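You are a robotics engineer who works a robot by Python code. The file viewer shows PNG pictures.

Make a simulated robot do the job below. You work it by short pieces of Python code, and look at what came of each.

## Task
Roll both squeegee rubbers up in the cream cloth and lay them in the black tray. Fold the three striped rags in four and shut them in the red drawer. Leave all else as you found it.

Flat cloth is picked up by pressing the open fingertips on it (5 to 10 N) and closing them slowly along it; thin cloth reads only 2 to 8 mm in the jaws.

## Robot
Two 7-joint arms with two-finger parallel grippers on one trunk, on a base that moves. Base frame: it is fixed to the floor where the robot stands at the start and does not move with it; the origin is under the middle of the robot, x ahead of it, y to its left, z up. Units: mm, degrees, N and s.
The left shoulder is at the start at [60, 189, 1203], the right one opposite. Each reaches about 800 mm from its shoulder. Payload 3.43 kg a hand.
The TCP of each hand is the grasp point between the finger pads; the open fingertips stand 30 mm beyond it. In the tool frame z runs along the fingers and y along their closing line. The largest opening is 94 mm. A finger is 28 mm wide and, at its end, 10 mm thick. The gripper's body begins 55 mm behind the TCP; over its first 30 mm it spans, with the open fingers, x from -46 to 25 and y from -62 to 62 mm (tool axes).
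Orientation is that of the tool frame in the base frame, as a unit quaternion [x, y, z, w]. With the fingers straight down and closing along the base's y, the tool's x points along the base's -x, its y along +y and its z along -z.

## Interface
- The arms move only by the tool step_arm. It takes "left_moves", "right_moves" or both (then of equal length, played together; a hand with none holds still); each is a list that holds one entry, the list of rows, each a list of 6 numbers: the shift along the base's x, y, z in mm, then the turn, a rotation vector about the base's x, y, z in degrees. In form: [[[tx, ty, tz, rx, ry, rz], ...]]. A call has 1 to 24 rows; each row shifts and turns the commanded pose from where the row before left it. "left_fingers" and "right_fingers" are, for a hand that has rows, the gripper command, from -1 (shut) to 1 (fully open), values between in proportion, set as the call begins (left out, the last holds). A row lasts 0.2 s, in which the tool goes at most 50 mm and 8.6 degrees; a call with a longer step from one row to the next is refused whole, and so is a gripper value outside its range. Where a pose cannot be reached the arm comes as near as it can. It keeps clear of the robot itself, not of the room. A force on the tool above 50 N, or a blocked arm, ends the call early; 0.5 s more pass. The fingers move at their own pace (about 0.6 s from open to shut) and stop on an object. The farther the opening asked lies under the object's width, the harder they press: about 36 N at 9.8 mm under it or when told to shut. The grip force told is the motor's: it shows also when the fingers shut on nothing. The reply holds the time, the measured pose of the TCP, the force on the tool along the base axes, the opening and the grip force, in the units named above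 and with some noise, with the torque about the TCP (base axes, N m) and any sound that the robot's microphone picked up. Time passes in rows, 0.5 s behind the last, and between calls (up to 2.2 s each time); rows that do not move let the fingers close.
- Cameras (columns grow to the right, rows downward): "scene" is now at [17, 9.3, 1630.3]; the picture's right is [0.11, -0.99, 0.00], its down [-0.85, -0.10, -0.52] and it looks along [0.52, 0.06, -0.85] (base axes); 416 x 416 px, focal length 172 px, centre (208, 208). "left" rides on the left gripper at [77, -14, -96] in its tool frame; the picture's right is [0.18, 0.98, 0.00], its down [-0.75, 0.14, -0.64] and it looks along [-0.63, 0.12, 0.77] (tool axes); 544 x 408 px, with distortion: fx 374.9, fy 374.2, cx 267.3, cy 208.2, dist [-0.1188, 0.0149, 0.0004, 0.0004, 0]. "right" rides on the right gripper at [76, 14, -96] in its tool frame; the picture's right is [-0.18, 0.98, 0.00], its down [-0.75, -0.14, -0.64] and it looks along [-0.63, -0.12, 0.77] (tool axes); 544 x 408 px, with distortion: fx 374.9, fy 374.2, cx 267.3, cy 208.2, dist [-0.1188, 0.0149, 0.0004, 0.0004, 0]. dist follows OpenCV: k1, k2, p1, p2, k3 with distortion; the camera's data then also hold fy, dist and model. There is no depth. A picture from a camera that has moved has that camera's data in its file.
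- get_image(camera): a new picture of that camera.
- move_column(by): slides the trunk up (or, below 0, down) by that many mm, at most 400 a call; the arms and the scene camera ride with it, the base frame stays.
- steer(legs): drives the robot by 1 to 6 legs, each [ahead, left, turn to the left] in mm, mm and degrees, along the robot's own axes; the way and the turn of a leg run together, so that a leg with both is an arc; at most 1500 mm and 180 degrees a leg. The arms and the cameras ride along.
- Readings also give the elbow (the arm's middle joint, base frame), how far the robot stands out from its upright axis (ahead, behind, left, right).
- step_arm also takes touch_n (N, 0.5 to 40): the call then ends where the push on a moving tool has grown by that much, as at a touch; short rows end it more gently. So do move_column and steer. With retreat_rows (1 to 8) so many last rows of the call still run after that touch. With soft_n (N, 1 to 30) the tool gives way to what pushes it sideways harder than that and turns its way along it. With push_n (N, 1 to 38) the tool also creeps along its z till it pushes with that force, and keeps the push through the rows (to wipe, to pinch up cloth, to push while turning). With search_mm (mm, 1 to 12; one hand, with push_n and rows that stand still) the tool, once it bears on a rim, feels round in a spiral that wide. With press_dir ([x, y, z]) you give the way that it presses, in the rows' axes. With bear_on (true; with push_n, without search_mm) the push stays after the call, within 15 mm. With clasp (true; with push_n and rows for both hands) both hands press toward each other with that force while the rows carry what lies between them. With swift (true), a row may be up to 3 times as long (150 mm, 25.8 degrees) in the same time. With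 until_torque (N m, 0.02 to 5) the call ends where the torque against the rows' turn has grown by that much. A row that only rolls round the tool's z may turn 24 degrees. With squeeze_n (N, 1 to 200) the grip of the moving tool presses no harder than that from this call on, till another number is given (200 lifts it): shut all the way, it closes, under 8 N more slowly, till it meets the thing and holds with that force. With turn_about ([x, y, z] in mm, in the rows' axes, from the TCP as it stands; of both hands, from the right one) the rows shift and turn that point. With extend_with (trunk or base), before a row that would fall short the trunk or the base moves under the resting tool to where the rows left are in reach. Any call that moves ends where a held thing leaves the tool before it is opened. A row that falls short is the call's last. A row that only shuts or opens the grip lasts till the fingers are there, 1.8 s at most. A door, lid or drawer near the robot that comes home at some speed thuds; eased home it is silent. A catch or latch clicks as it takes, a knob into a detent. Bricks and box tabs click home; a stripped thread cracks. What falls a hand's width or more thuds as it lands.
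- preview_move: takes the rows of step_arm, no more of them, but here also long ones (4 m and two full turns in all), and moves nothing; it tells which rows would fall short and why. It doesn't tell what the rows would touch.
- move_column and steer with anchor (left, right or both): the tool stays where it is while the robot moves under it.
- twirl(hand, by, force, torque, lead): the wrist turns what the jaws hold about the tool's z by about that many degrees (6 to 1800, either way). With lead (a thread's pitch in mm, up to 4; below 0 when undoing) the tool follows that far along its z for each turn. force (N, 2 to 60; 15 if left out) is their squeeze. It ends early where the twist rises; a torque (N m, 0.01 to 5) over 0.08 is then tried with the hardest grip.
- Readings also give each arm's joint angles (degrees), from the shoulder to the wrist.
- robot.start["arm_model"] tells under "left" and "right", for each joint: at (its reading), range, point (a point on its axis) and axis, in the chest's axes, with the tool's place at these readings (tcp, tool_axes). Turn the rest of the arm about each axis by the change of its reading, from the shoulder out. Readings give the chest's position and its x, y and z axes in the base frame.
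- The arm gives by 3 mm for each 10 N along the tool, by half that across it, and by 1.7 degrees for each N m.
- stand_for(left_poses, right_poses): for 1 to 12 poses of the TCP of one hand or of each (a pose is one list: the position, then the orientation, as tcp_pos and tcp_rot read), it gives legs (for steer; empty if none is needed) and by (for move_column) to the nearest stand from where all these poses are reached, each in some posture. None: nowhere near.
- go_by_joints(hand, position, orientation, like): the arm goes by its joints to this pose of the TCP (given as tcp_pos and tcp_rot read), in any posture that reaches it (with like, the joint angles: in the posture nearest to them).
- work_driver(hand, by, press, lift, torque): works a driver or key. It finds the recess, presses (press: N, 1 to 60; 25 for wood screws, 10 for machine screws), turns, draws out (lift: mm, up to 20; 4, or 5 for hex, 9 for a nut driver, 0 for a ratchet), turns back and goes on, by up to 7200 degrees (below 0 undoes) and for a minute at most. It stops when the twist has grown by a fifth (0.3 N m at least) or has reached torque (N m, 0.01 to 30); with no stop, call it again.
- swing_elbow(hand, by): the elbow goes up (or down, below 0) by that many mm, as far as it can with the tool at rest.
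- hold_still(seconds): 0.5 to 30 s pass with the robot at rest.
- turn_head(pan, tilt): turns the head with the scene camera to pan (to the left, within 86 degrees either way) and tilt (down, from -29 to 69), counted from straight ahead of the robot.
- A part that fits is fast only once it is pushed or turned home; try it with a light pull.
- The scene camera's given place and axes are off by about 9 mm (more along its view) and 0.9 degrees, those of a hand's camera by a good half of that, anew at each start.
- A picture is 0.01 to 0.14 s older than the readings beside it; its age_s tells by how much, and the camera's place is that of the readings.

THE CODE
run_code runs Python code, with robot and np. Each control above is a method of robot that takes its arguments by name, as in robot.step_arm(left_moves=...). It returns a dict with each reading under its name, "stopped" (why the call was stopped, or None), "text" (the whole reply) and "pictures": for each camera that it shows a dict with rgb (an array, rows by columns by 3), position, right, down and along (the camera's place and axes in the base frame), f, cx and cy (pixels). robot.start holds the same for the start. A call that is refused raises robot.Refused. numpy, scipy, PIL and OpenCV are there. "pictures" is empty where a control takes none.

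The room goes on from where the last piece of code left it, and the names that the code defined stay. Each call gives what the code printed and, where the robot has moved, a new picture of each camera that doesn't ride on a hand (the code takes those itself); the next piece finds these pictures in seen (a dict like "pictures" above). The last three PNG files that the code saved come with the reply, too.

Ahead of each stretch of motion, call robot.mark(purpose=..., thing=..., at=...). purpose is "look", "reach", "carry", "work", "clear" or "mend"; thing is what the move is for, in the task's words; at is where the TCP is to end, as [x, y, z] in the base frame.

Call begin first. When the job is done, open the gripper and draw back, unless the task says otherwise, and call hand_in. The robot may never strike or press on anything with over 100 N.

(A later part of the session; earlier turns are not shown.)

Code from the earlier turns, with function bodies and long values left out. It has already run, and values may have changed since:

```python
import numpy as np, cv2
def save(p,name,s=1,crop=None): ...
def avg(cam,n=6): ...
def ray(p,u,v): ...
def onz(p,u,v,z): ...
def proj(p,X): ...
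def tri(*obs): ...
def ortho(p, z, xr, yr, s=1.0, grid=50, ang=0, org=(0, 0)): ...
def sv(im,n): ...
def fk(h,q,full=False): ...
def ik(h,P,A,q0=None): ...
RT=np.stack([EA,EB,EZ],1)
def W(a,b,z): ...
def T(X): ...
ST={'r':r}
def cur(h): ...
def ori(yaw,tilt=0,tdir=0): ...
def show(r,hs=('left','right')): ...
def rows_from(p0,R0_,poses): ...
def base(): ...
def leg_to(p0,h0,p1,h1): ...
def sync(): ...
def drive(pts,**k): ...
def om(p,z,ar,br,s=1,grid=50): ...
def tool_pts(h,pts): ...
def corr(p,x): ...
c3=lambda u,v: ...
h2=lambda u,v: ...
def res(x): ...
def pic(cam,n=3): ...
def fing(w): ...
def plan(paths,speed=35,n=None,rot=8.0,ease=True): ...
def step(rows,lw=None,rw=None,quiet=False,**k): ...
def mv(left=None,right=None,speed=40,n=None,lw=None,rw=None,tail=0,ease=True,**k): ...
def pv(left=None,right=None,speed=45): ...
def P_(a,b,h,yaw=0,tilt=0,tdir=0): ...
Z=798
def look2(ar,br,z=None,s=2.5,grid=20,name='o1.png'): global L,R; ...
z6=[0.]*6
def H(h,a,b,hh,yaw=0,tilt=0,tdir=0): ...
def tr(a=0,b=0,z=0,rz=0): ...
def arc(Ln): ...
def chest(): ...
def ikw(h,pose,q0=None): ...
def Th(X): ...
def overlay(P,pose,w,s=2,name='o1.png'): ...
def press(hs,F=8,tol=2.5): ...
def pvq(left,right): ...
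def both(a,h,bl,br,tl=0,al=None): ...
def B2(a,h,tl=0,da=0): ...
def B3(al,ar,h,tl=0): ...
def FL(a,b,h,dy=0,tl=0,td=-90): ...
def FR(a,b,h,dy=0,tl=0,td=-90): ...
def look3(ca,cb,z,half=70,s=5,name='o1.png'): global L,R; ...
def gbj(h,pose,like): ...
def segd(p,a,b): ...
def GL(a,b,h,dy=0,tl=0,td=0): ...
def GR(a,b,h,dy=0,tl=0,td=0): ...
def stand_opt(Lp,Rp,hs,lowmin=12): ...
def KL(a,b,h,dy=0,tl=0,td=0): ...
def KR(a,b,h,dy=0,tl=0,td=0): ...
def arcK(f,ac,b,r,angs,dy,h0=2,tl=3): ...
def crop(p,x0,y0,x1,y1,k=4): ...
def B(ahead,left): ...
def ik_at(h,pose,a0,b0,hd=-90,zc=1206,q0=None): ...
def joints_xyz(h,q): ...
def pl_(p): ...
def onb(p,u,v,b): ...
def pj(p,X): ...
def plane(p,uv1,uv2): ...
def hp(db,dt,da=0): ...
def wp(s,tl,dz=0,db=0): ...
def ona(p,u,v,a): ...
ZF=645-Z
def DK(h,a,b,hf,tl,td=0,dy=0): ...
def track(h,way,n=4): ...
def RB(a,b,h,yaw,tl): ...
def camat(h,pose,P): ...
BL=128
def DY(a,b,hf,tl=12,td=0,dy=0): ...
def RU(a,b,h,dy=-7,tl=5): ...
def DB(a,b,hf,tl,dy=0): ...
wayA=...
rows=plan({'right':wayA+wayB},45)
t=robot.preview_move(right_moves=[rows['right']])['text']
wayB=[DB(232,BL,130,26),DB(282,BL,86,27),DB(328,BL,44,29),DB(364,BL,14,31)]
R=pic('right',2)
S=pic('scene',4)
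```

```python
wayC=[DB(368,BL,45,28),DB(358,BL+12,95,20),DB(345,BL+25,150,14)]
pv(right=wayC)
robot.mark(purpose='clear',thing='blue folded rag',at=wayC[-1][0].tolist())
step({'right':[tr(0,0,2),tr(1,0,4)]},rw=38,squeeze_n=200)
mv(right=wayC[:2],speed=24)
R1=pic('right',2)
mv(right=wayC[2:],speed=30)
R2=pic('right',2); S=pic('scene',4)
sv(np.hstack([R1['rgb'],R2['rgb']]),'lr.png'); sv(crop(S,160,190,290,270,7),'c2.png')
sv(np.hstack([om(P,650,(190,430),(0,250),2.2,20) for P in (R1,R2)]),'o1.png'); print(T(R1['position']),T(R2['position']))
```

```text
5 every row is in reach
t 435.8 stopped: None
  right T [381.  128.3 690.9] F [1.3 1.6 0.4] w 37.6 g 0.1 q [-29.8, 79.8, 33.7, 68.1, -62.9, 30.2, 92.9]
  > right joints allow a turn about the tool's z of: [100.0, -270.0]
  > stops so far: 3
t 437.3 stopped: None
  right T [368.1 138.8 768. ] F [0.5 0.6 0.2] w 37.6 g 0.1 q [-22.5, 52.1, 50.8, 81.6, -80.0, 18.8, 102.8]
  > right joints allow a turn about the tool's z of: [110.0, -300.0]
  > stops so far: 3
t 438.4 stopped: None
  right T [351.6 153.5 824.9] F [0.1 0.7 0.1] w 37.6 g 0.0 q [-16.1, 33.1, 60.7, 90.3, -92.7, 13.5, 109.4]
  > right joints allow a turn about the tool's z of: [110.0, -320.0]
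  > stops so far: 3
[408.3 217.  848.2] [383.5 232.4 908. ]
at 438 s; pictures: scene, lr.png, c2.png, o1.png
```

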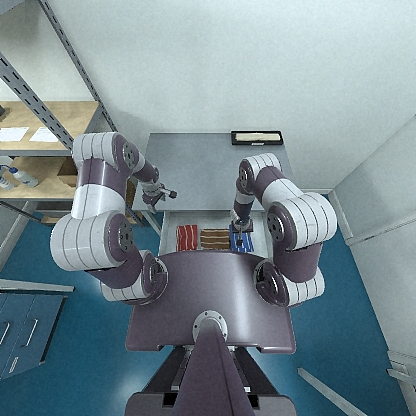

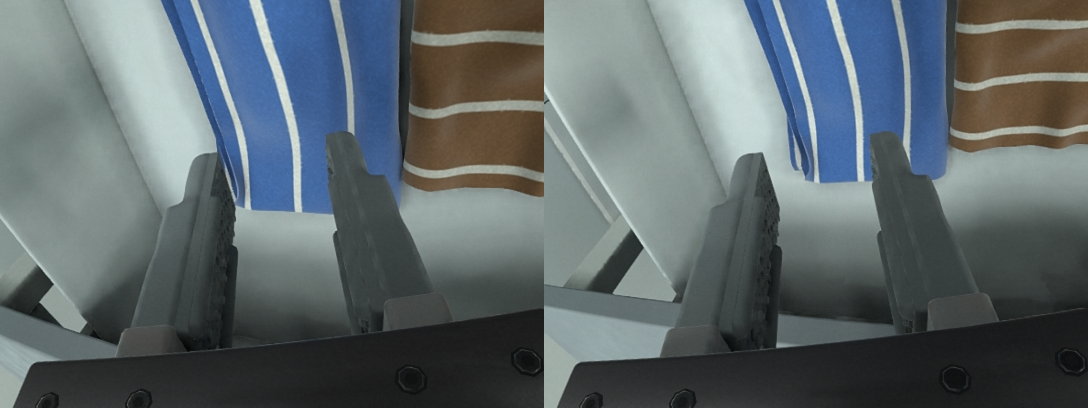

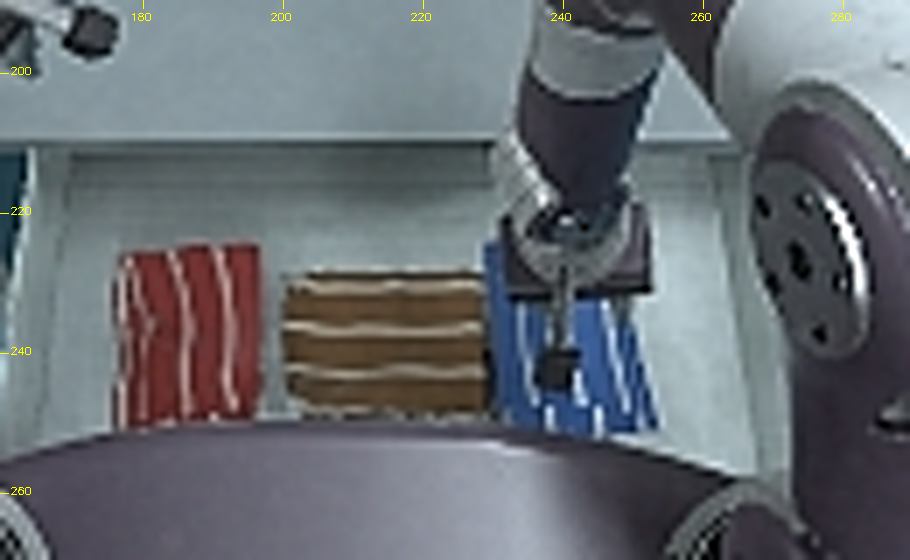

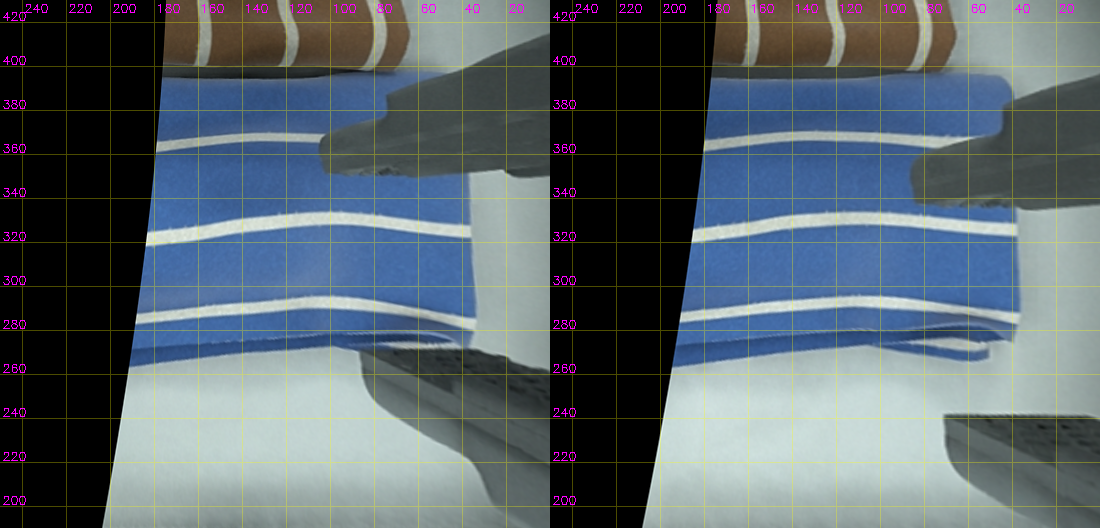

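```python
robot.mark(purpose='reach',thing='red drawer handle',at=W(483,330,720).tolist())
drive([(615,705,-90)])
S=pic('scene',8); R=pic('right',2); L=pic('left',2)
sv(np.hstack([L['rgb'],R['rgb']]),'lr.png'); sv(crop(S,150,150,300,250,6),'c2.png')
sv(om(S,650,(170,800),(-40,300),1.6,50),'o1.png')
```

```text
t 440.1 stopped: None
  left T [858.8 305.8 956.8] F [0.6 0.3 0.1] w 66.6 g 0.0 q [5.6, 13.1, 55.1, 86.7, -13.5, 25.0, 71.7]
  right T [450.1 399.6 825.8] F [0.6 0.8 0.1] w 37.6 g 0.0 q [-16.2, 33.4, 60.5, 90.3, -92.6, 13.6, 109.3]
  > stops so far: 3
base [616.5 704.2   0. ] -90.30000000000001
at 440 s; pictures: scene, lr.png, c2.png, o1.png
```

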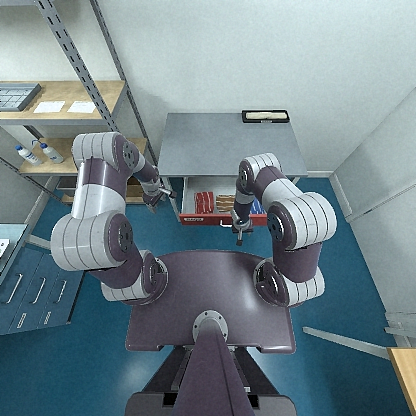

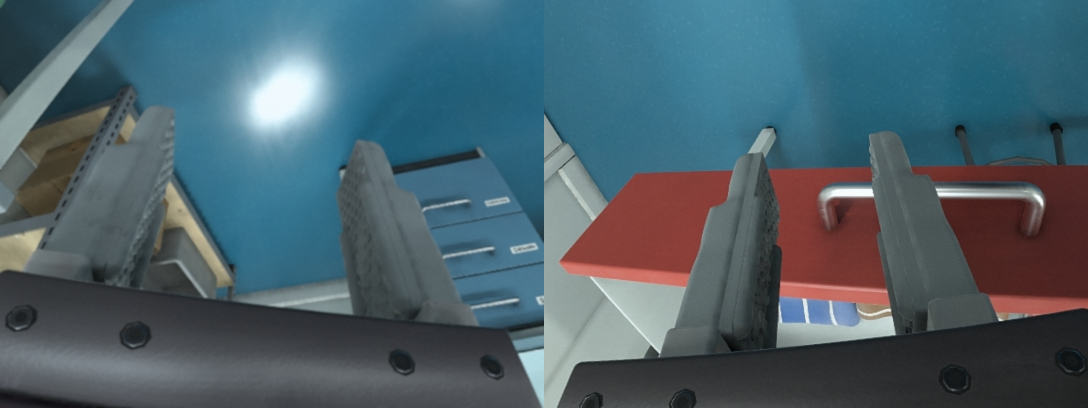

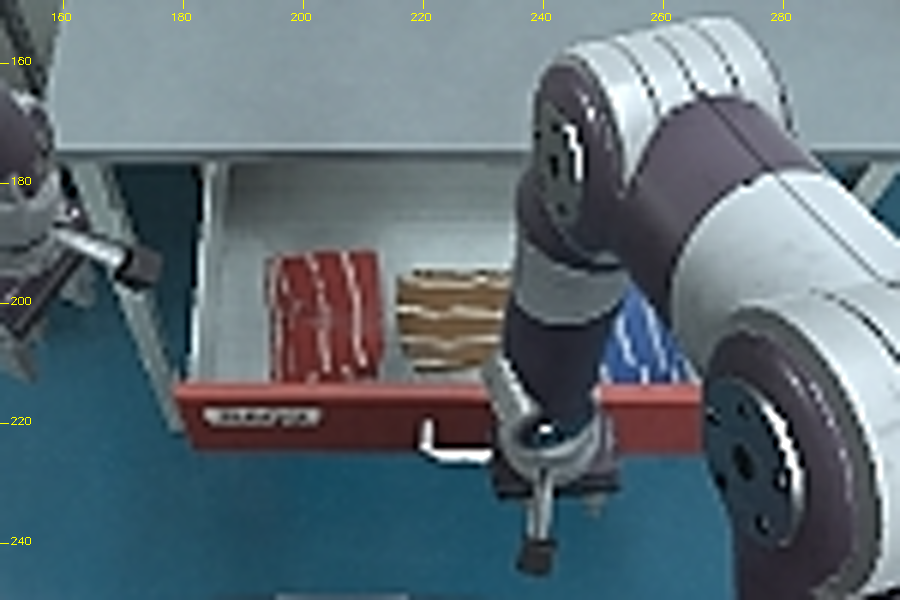

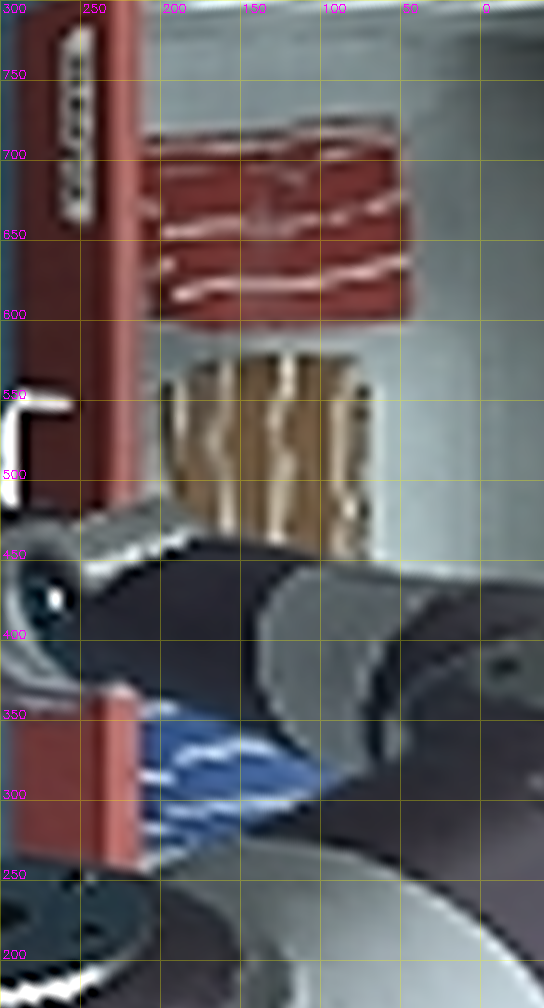

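```python
for uv in [(280,191),(310,190.5),(440,189.5),(494,189),(286,224),(485,231)]: print(uv,T(onz(R,*uv,709.4)))
def HD(s,tl=50,bb=321.,a=483):
    ax=np.array([0,-np.sin(np.radians(tl)),-np.cos(np.radians(tl))]); t=np.array([a,bb,709.4])+ax*s
    return H('right',t[0],t[1],t[2]-Z,180,tl,-90)
pre=HD(-32,47)
q0=np.array(ST['r']['right_joint angles'])
q1,e=ikw('right',pre,[-20,75,40,90,15,-65,100]); print(q1,e,joints_xyz('right',q1)[3:6])
c,A=chest()
for f in np.linspace(0,1,7):
    qq=q0+(q1-q0)*f; P,Am=fk('right',qq); J=joints_xyz('right',qq); print(T(c+A@(P+Am@[0,0,30.])), RT.T@(A@Am[:,2]),'cam',T(c+A@(P+Am@[76,14,-96.])),J[3],J[5])
q=q1
for bb in (321,230,130,40):
    q,e=ikw('right',HD(17,50,bb),q); print(bb,q,round(e,1))
```

```text
(280, 191) [409.3 318.7 709.4]
(310, 190.5) [430.9 319.1 709.4]
(440, 189.5) [515.3 320.3 709.4]
(494, 189) [547.7 320.9 709.4]
(286, 224) [408.3 286.4 709.4]
(485, 231) [548.4 284.4 709.4]
[-22.4  76.   46.4  92.   16.1 -79.5 102.6] 2.7391858688748886e-05 [[ 307.6  -86.8  -75.3]
 [ 288.9  -94.4 -166.3]
 [ 192.8 -134.  -318.1]]
[442.3 400.4 797.6] [-0.2 -0.  -1. ] cam [486.9 477.6 915.5] [ 292.  -121.6   87.9] [ 306.6 -117.2 -184.4]
[496.8 451.3 768.3] [-0.   0.2 -1. ] cam [534.3 500.3 902.6] [ 301.6 -114.    63.3] [ 293.2 -116.5 -209.2]
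[549.8 465.5 749.2] [ 0.2  0.1 -1. ] cam [575.5 500.6 890.5] [ 308.6 -106.8   37.3] [ 277.6 -117.  -233.5]
[581.9 446.6 733.6] [ 0.4 -0.  -0.9] cam [601.  484.  875.3] [ 312.8 -100.3   10. ] [ 259.6 -118.9 -256.7]
[580.5 408.8 720.9] [ 0.4 -0.3 -0.9] cam [605.6 460.1 857.2] [314.  -94.7 -18. ] [ 239.4 -122.3 -278.8]
[544.  369.7 717.2] [ 0.2 -0.5 -0.8] cam [589.7 438.6 839.8] [312.3 -90.1 -46.6] [ 217.1 -127.3 -299.4]
[483.  344.4 731.2] [-0.  -0.7 -0.7] cam [559.  427.  827.4] [307.6 -86.8 -75.3] [ 192.8 -134.  -318.1]
321 [-18.9  84.2  41.6  81.8  14.4 -76.3  98.8] 0.0
230 [-12.4  84.7  32.8  74.7  10.4 -61.8  93. ] 0.0
130 [ -9.1  91.5  21.   60.9   9.7 -43.2  88.7] 0.0
40 [ -7.3 108.7   3.5  38.5  15.  -20.9  80.6] 0.0
at 440 s; pictures: none, as the robot has not moved
```

```python
pre=HD(-32,48,320,481)
q1,e=ikw('right',pre,q1)
robot.mark(purpose='reach',thing='red drawer handle',at=HD(17,50,320,481)[0].tolist())
R0=R
gbj('right',pre,q1.tolist())
R=pic('right',2); im=R['rgb'].copy()
for a in (410,445,481,515,548):
    u,v=pj(R,W(a,320,709.4)); cv2.circle(im,(int(u),int(v)),3,(0,255,0),1)
sv(cv2.resize(im,None,fx=1.6,fy=1.6,interpolation=cv2.INTER_CUBIC),'r.png')
pv(right=[HD(17,50,320,481),HD(17,50,180,481),HD(17,50,36,481)])
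```

```text
t 442.6 stopped: None
  right T [481.4 365.9 751.3] F [-1.3  2.5  0.1] w 37.6 g 0.0 q [-22.9, 65.1, 66.0, 78.3, 17.0, -75.9, 101.4]
  > stops so far: 3
9 every row is in reach
at 443 s; pictures: scene, r.png
```

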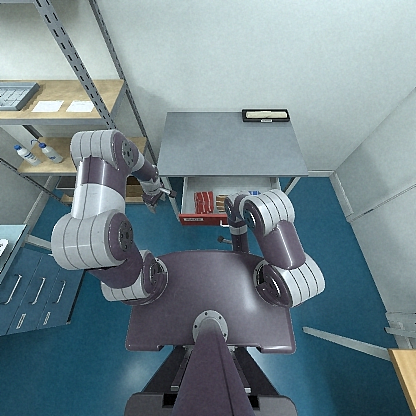

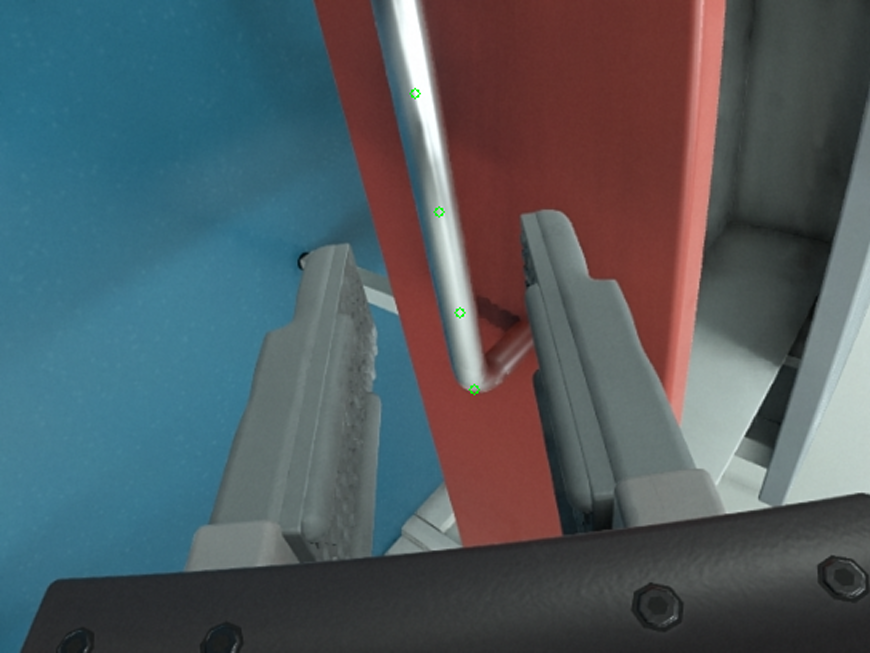

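```python
g=HD(17,50,320,481)
robot.mark(purpose='reach',thing='red drawer handle',at=g[0].tolist())
r=mv(right=[HD(-5,49,320,481),g],speed=20,rw=30)
if abs(np.array(r['right_force'])).max()<6:
    r=step({'right':[z6]*2},rw=0,squeeze_n=200)
    if 9<r['right_width']<15:
        robot.mark(purpose='work',thing='red drawer',at=HD(17,50,40,481)[0].tolist())
        ds=[4,8,13,18,22,24,24,24,24,24,22,18,15,11,8,5]; print(sum(ds))
        step({'right':[tr(0,-d,0) for d in ds]},soft_n=10)
R=pic('right',2); S=pic('scene',3); sv(cv2.resize(R['rgb'],None,fx=1.6,fy=1.6,interpolation=cv2.INTER_CUBIC),'r.png'); sv(crop(S,150,140,310,230,6),'c2.png')
```

```text
t 443.6 stopped: None
  right T [480.5 330.1 717.1] F [-1.4  2.6  0.5] w 29.6 g 0.0 q [-18.8, 74.2, 60.7, 68.1, 14.9, -72.2, 97.5]
  > right joints allow a turn about the tool's z of: [70.0, -270.0]
  > stops so far: 3
t 444.4 stopped: None
  right T [480.7 329.2 718.3] F [-1.5  1.6  2.5] w 11.7 g 35.7 q [-18.8, 73.9, 60.7, 68.3, 14.9, -72.1, 97.3]
  > right joints allow a turn about the tool's z of: [70.0, -270.0]
  > stops so far: 3
264
t 448.1 stopped: None
  right T [481.3  72.1 716.4] F [ 0.6 17.   5.4] w 11.7 g 36.0 q [-7.6, 95.6, 23.3, 36.8, 13.0, -25.5, 82.7]
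  > right joints allow a turn about the tool's z of: [90.0, -250.0]
  > stops so far: 3
at 448 s; pictures: scene, r.png, c2.png
```

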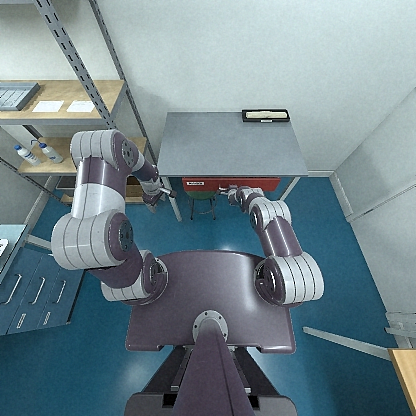

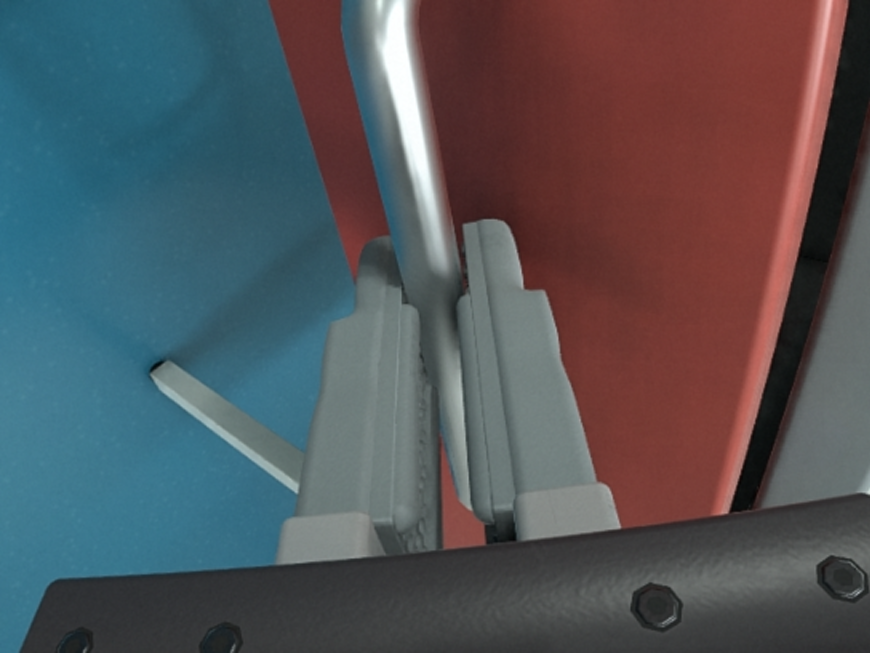

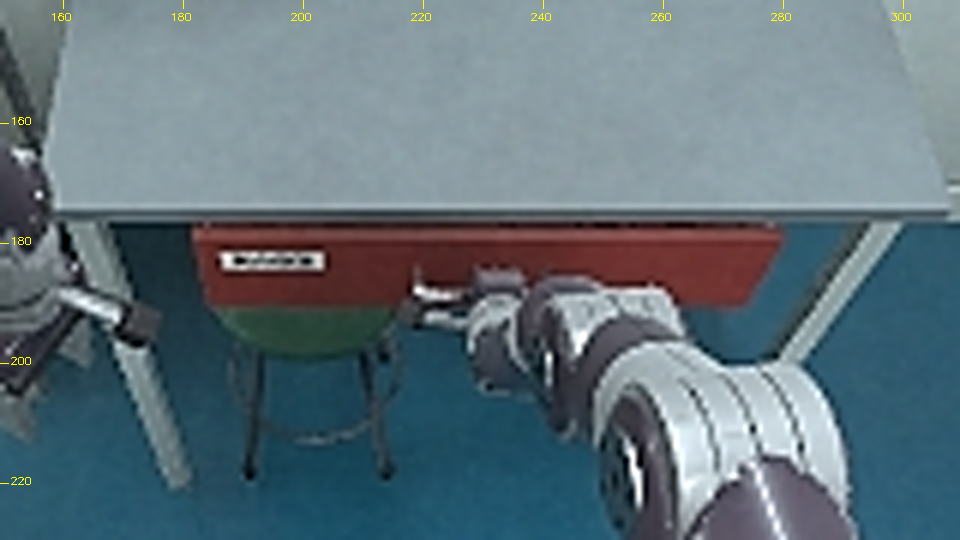

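```python
rows=[tr(0,-4,0)]*4+[tr(0,-2,0)]*8
t=robot.preview_move(right_moves=[rows])['text']; print(t)
if t.startswith('every row'):
    r=step({'right':rows},touch_n=12)
    p,Rr=cur('right'); print('bar',T(p+Rr.apply([0,0,13.])))
R=pic('right',2); S=pic('scene',3); sv(cv2.resize(R['rgb'],None,fx=1.6,fy=1.6,interpolation=cv2.INTER_CUBIC),'r.png'); sv(crop(S,150,140,310,230,6),'c2.png')
```

```text
every row is in reach
t 450.8 stopped: stopped in row 11 (right hand): the force on the tool changed by as much as was asked; the commanded pose now lies on the row's line, as far along as the tool got
  right T [481.   49.3 716.1] F [-2.6 13.4 12.3] w 11.8 g 35.7 q [-7.2, 102.7, 15.6, 31.0, 16.1, -19.1, 78.9]
  > right joints allow a turn about the tool's z of: [120.0, -250.0]
  > heard: thud
  > stops so far: 3
  > stopped in row 11 (right hand): the force on the tool changed by as much as was asked; the commanded pose now lies on the row's line, as far along as the tool got
bar [481.   39.4 707.6]
at 451 s; pictures: scene, r.png, c2.png
```

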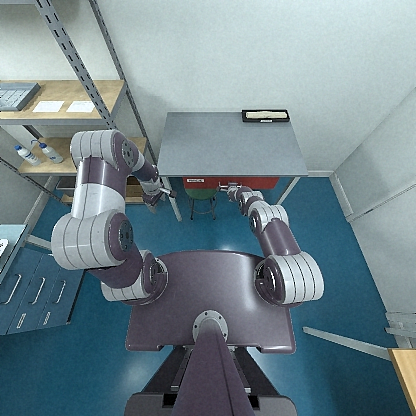

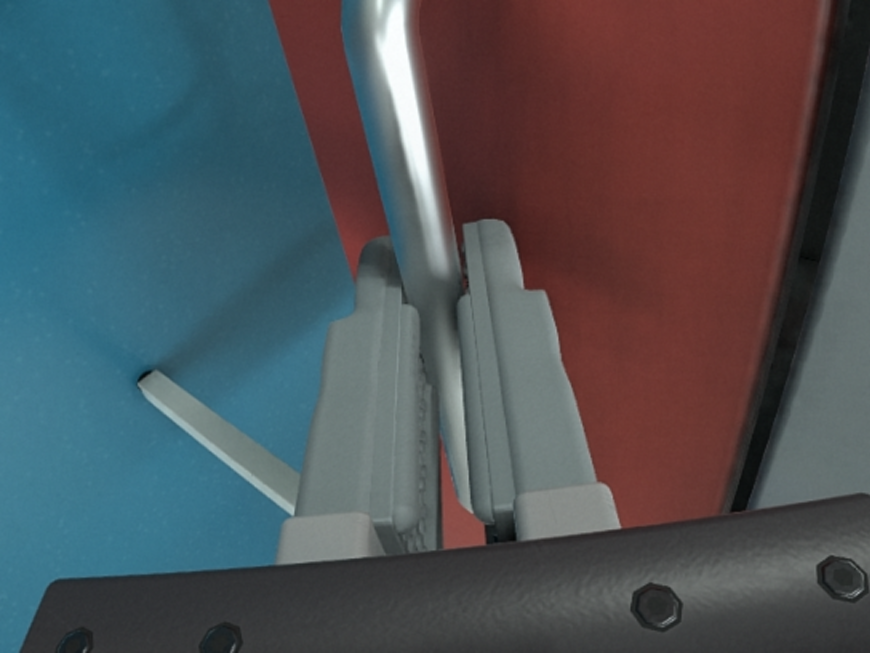

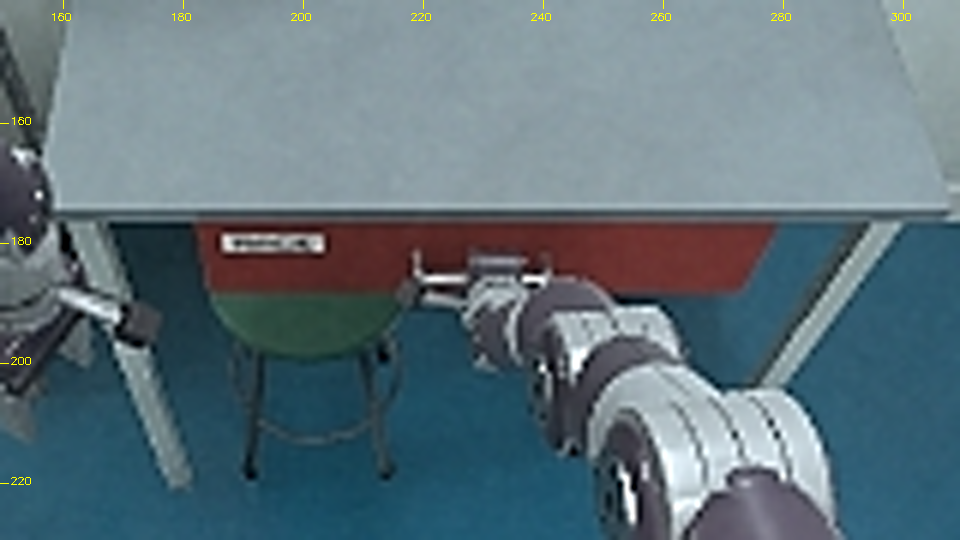

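```python
way=[HD(-12,50,40,481),HD(-60,50,48,481),HD(-120,48,100,470)]
t=robot.preview_move(right_moves=[plan({'right':way},32)['right']])['text']; print(t)
robot.mark(purpose='clear',thing='red drawer handle',at=way[-1][0].tolist())
step({'right':[z6]},rw=28)
mv(right=way[:1],speed=14)
mv(right=way[1:],speed=36,rw=90)
R=pic('right',3); S=pic('scene',8)
sv(cv2.resize(R['rgb'],None,fx=1.6,fy=1.6,interpolation=cv2.INTER_CUBIC),'r.png'); sv(crop(S,145,95,315,230,6),'c2.png')
print('label',onb(S,187,180,5))
```

```text
every row is in reach
t 452.6 stopped: None
  right T [481.6  49.3 716. ] F [-1.5  2.5  0.2] w 27.7 g 0.1 q [-7.3, 101.4, 16.9, 31.9, 15.7, -20.0, 79.4]
  > right joints allow a turn about the tool's z of: [110.0, -250.0]
  > stops so far: 3
t 453.9 stopped: None
  right T [479.8  69.8 734.1] F [-1.2  2.4  0.1] w 27.7 g 0.0 q [-7.3, 89.7, 27.1, 40.5, 11.0, -27.3, 84.7]
  > right joints allow a turn about the tool's z of: [90.0, -250.0]
  > stops so far: 3
t 455.6 stopped: None
  right T [470.1 212.1 810.7] F [-1.1  2.4  0.2] w 90.2 g 0.0 q [-9.0, 52.8, 54.8, 76.4, 8.2, -52.2, 90.7]
  > right joints allow a turn about the tool's z of: [80.0, -260.0]
  > stops so far: 3
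label [765.9   5.  724.3]
at 456 s; pictures: scene, r.png, c2.png
```

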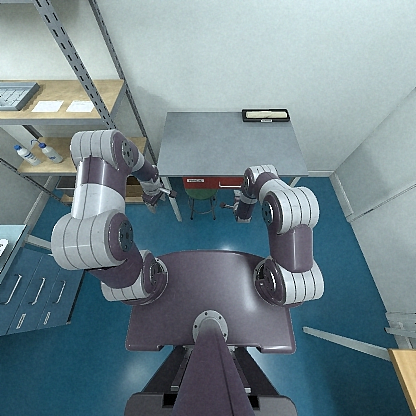

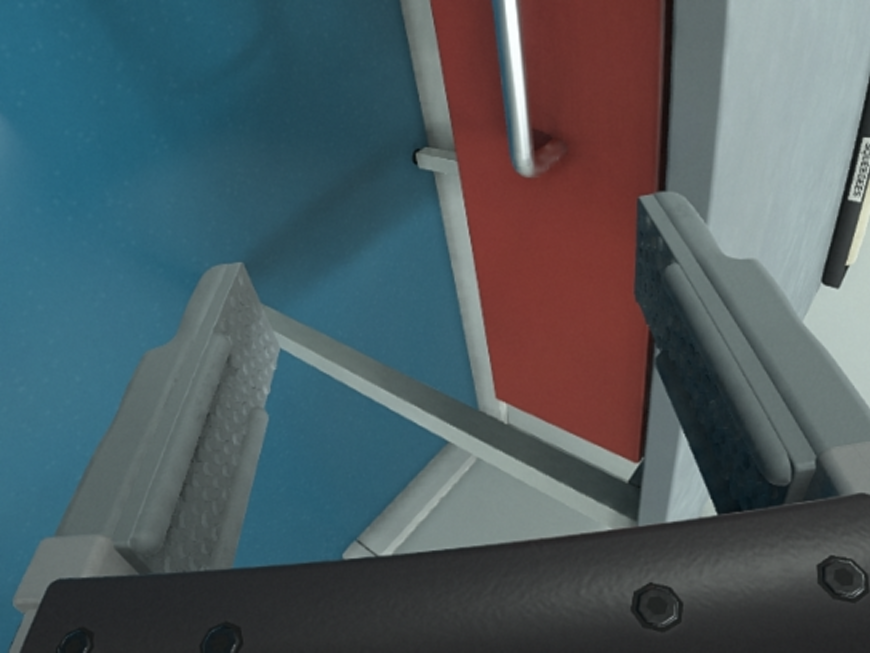

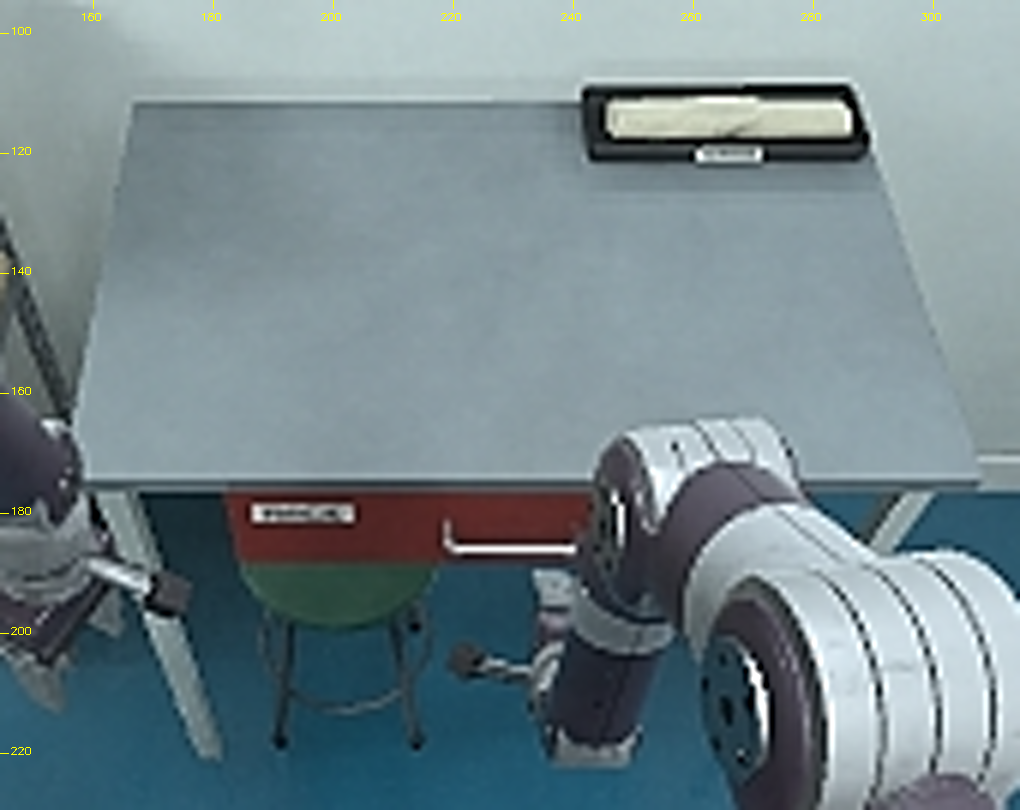

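```python
for uv in [(316,10),(321,50),(326,90)]: print('bar',T(onz(R,*uv,709.4)))
print('S bar',T(onz(S,230,186,709.4)))
print('stool feet',T(onz(S,191.2,218,5)),T(onz(S,214,218,5)))
print(ST['r']['left_width'],ST['r']['right_width'])
```

```text
bar [490.7  47.8 709.4]
bar [462.3  47.1 709.4]
bar [430.6  46.1 709.4]
S bar [484.6  42.6 709.4]
stool feet [809.  -52.2   5. ] [571.7 -52.4   5. ]
66.6 90.2
at 456 s; pictures: none, as the robot has not moved
```

Request:
hand_in()

```text
Handed in.
```

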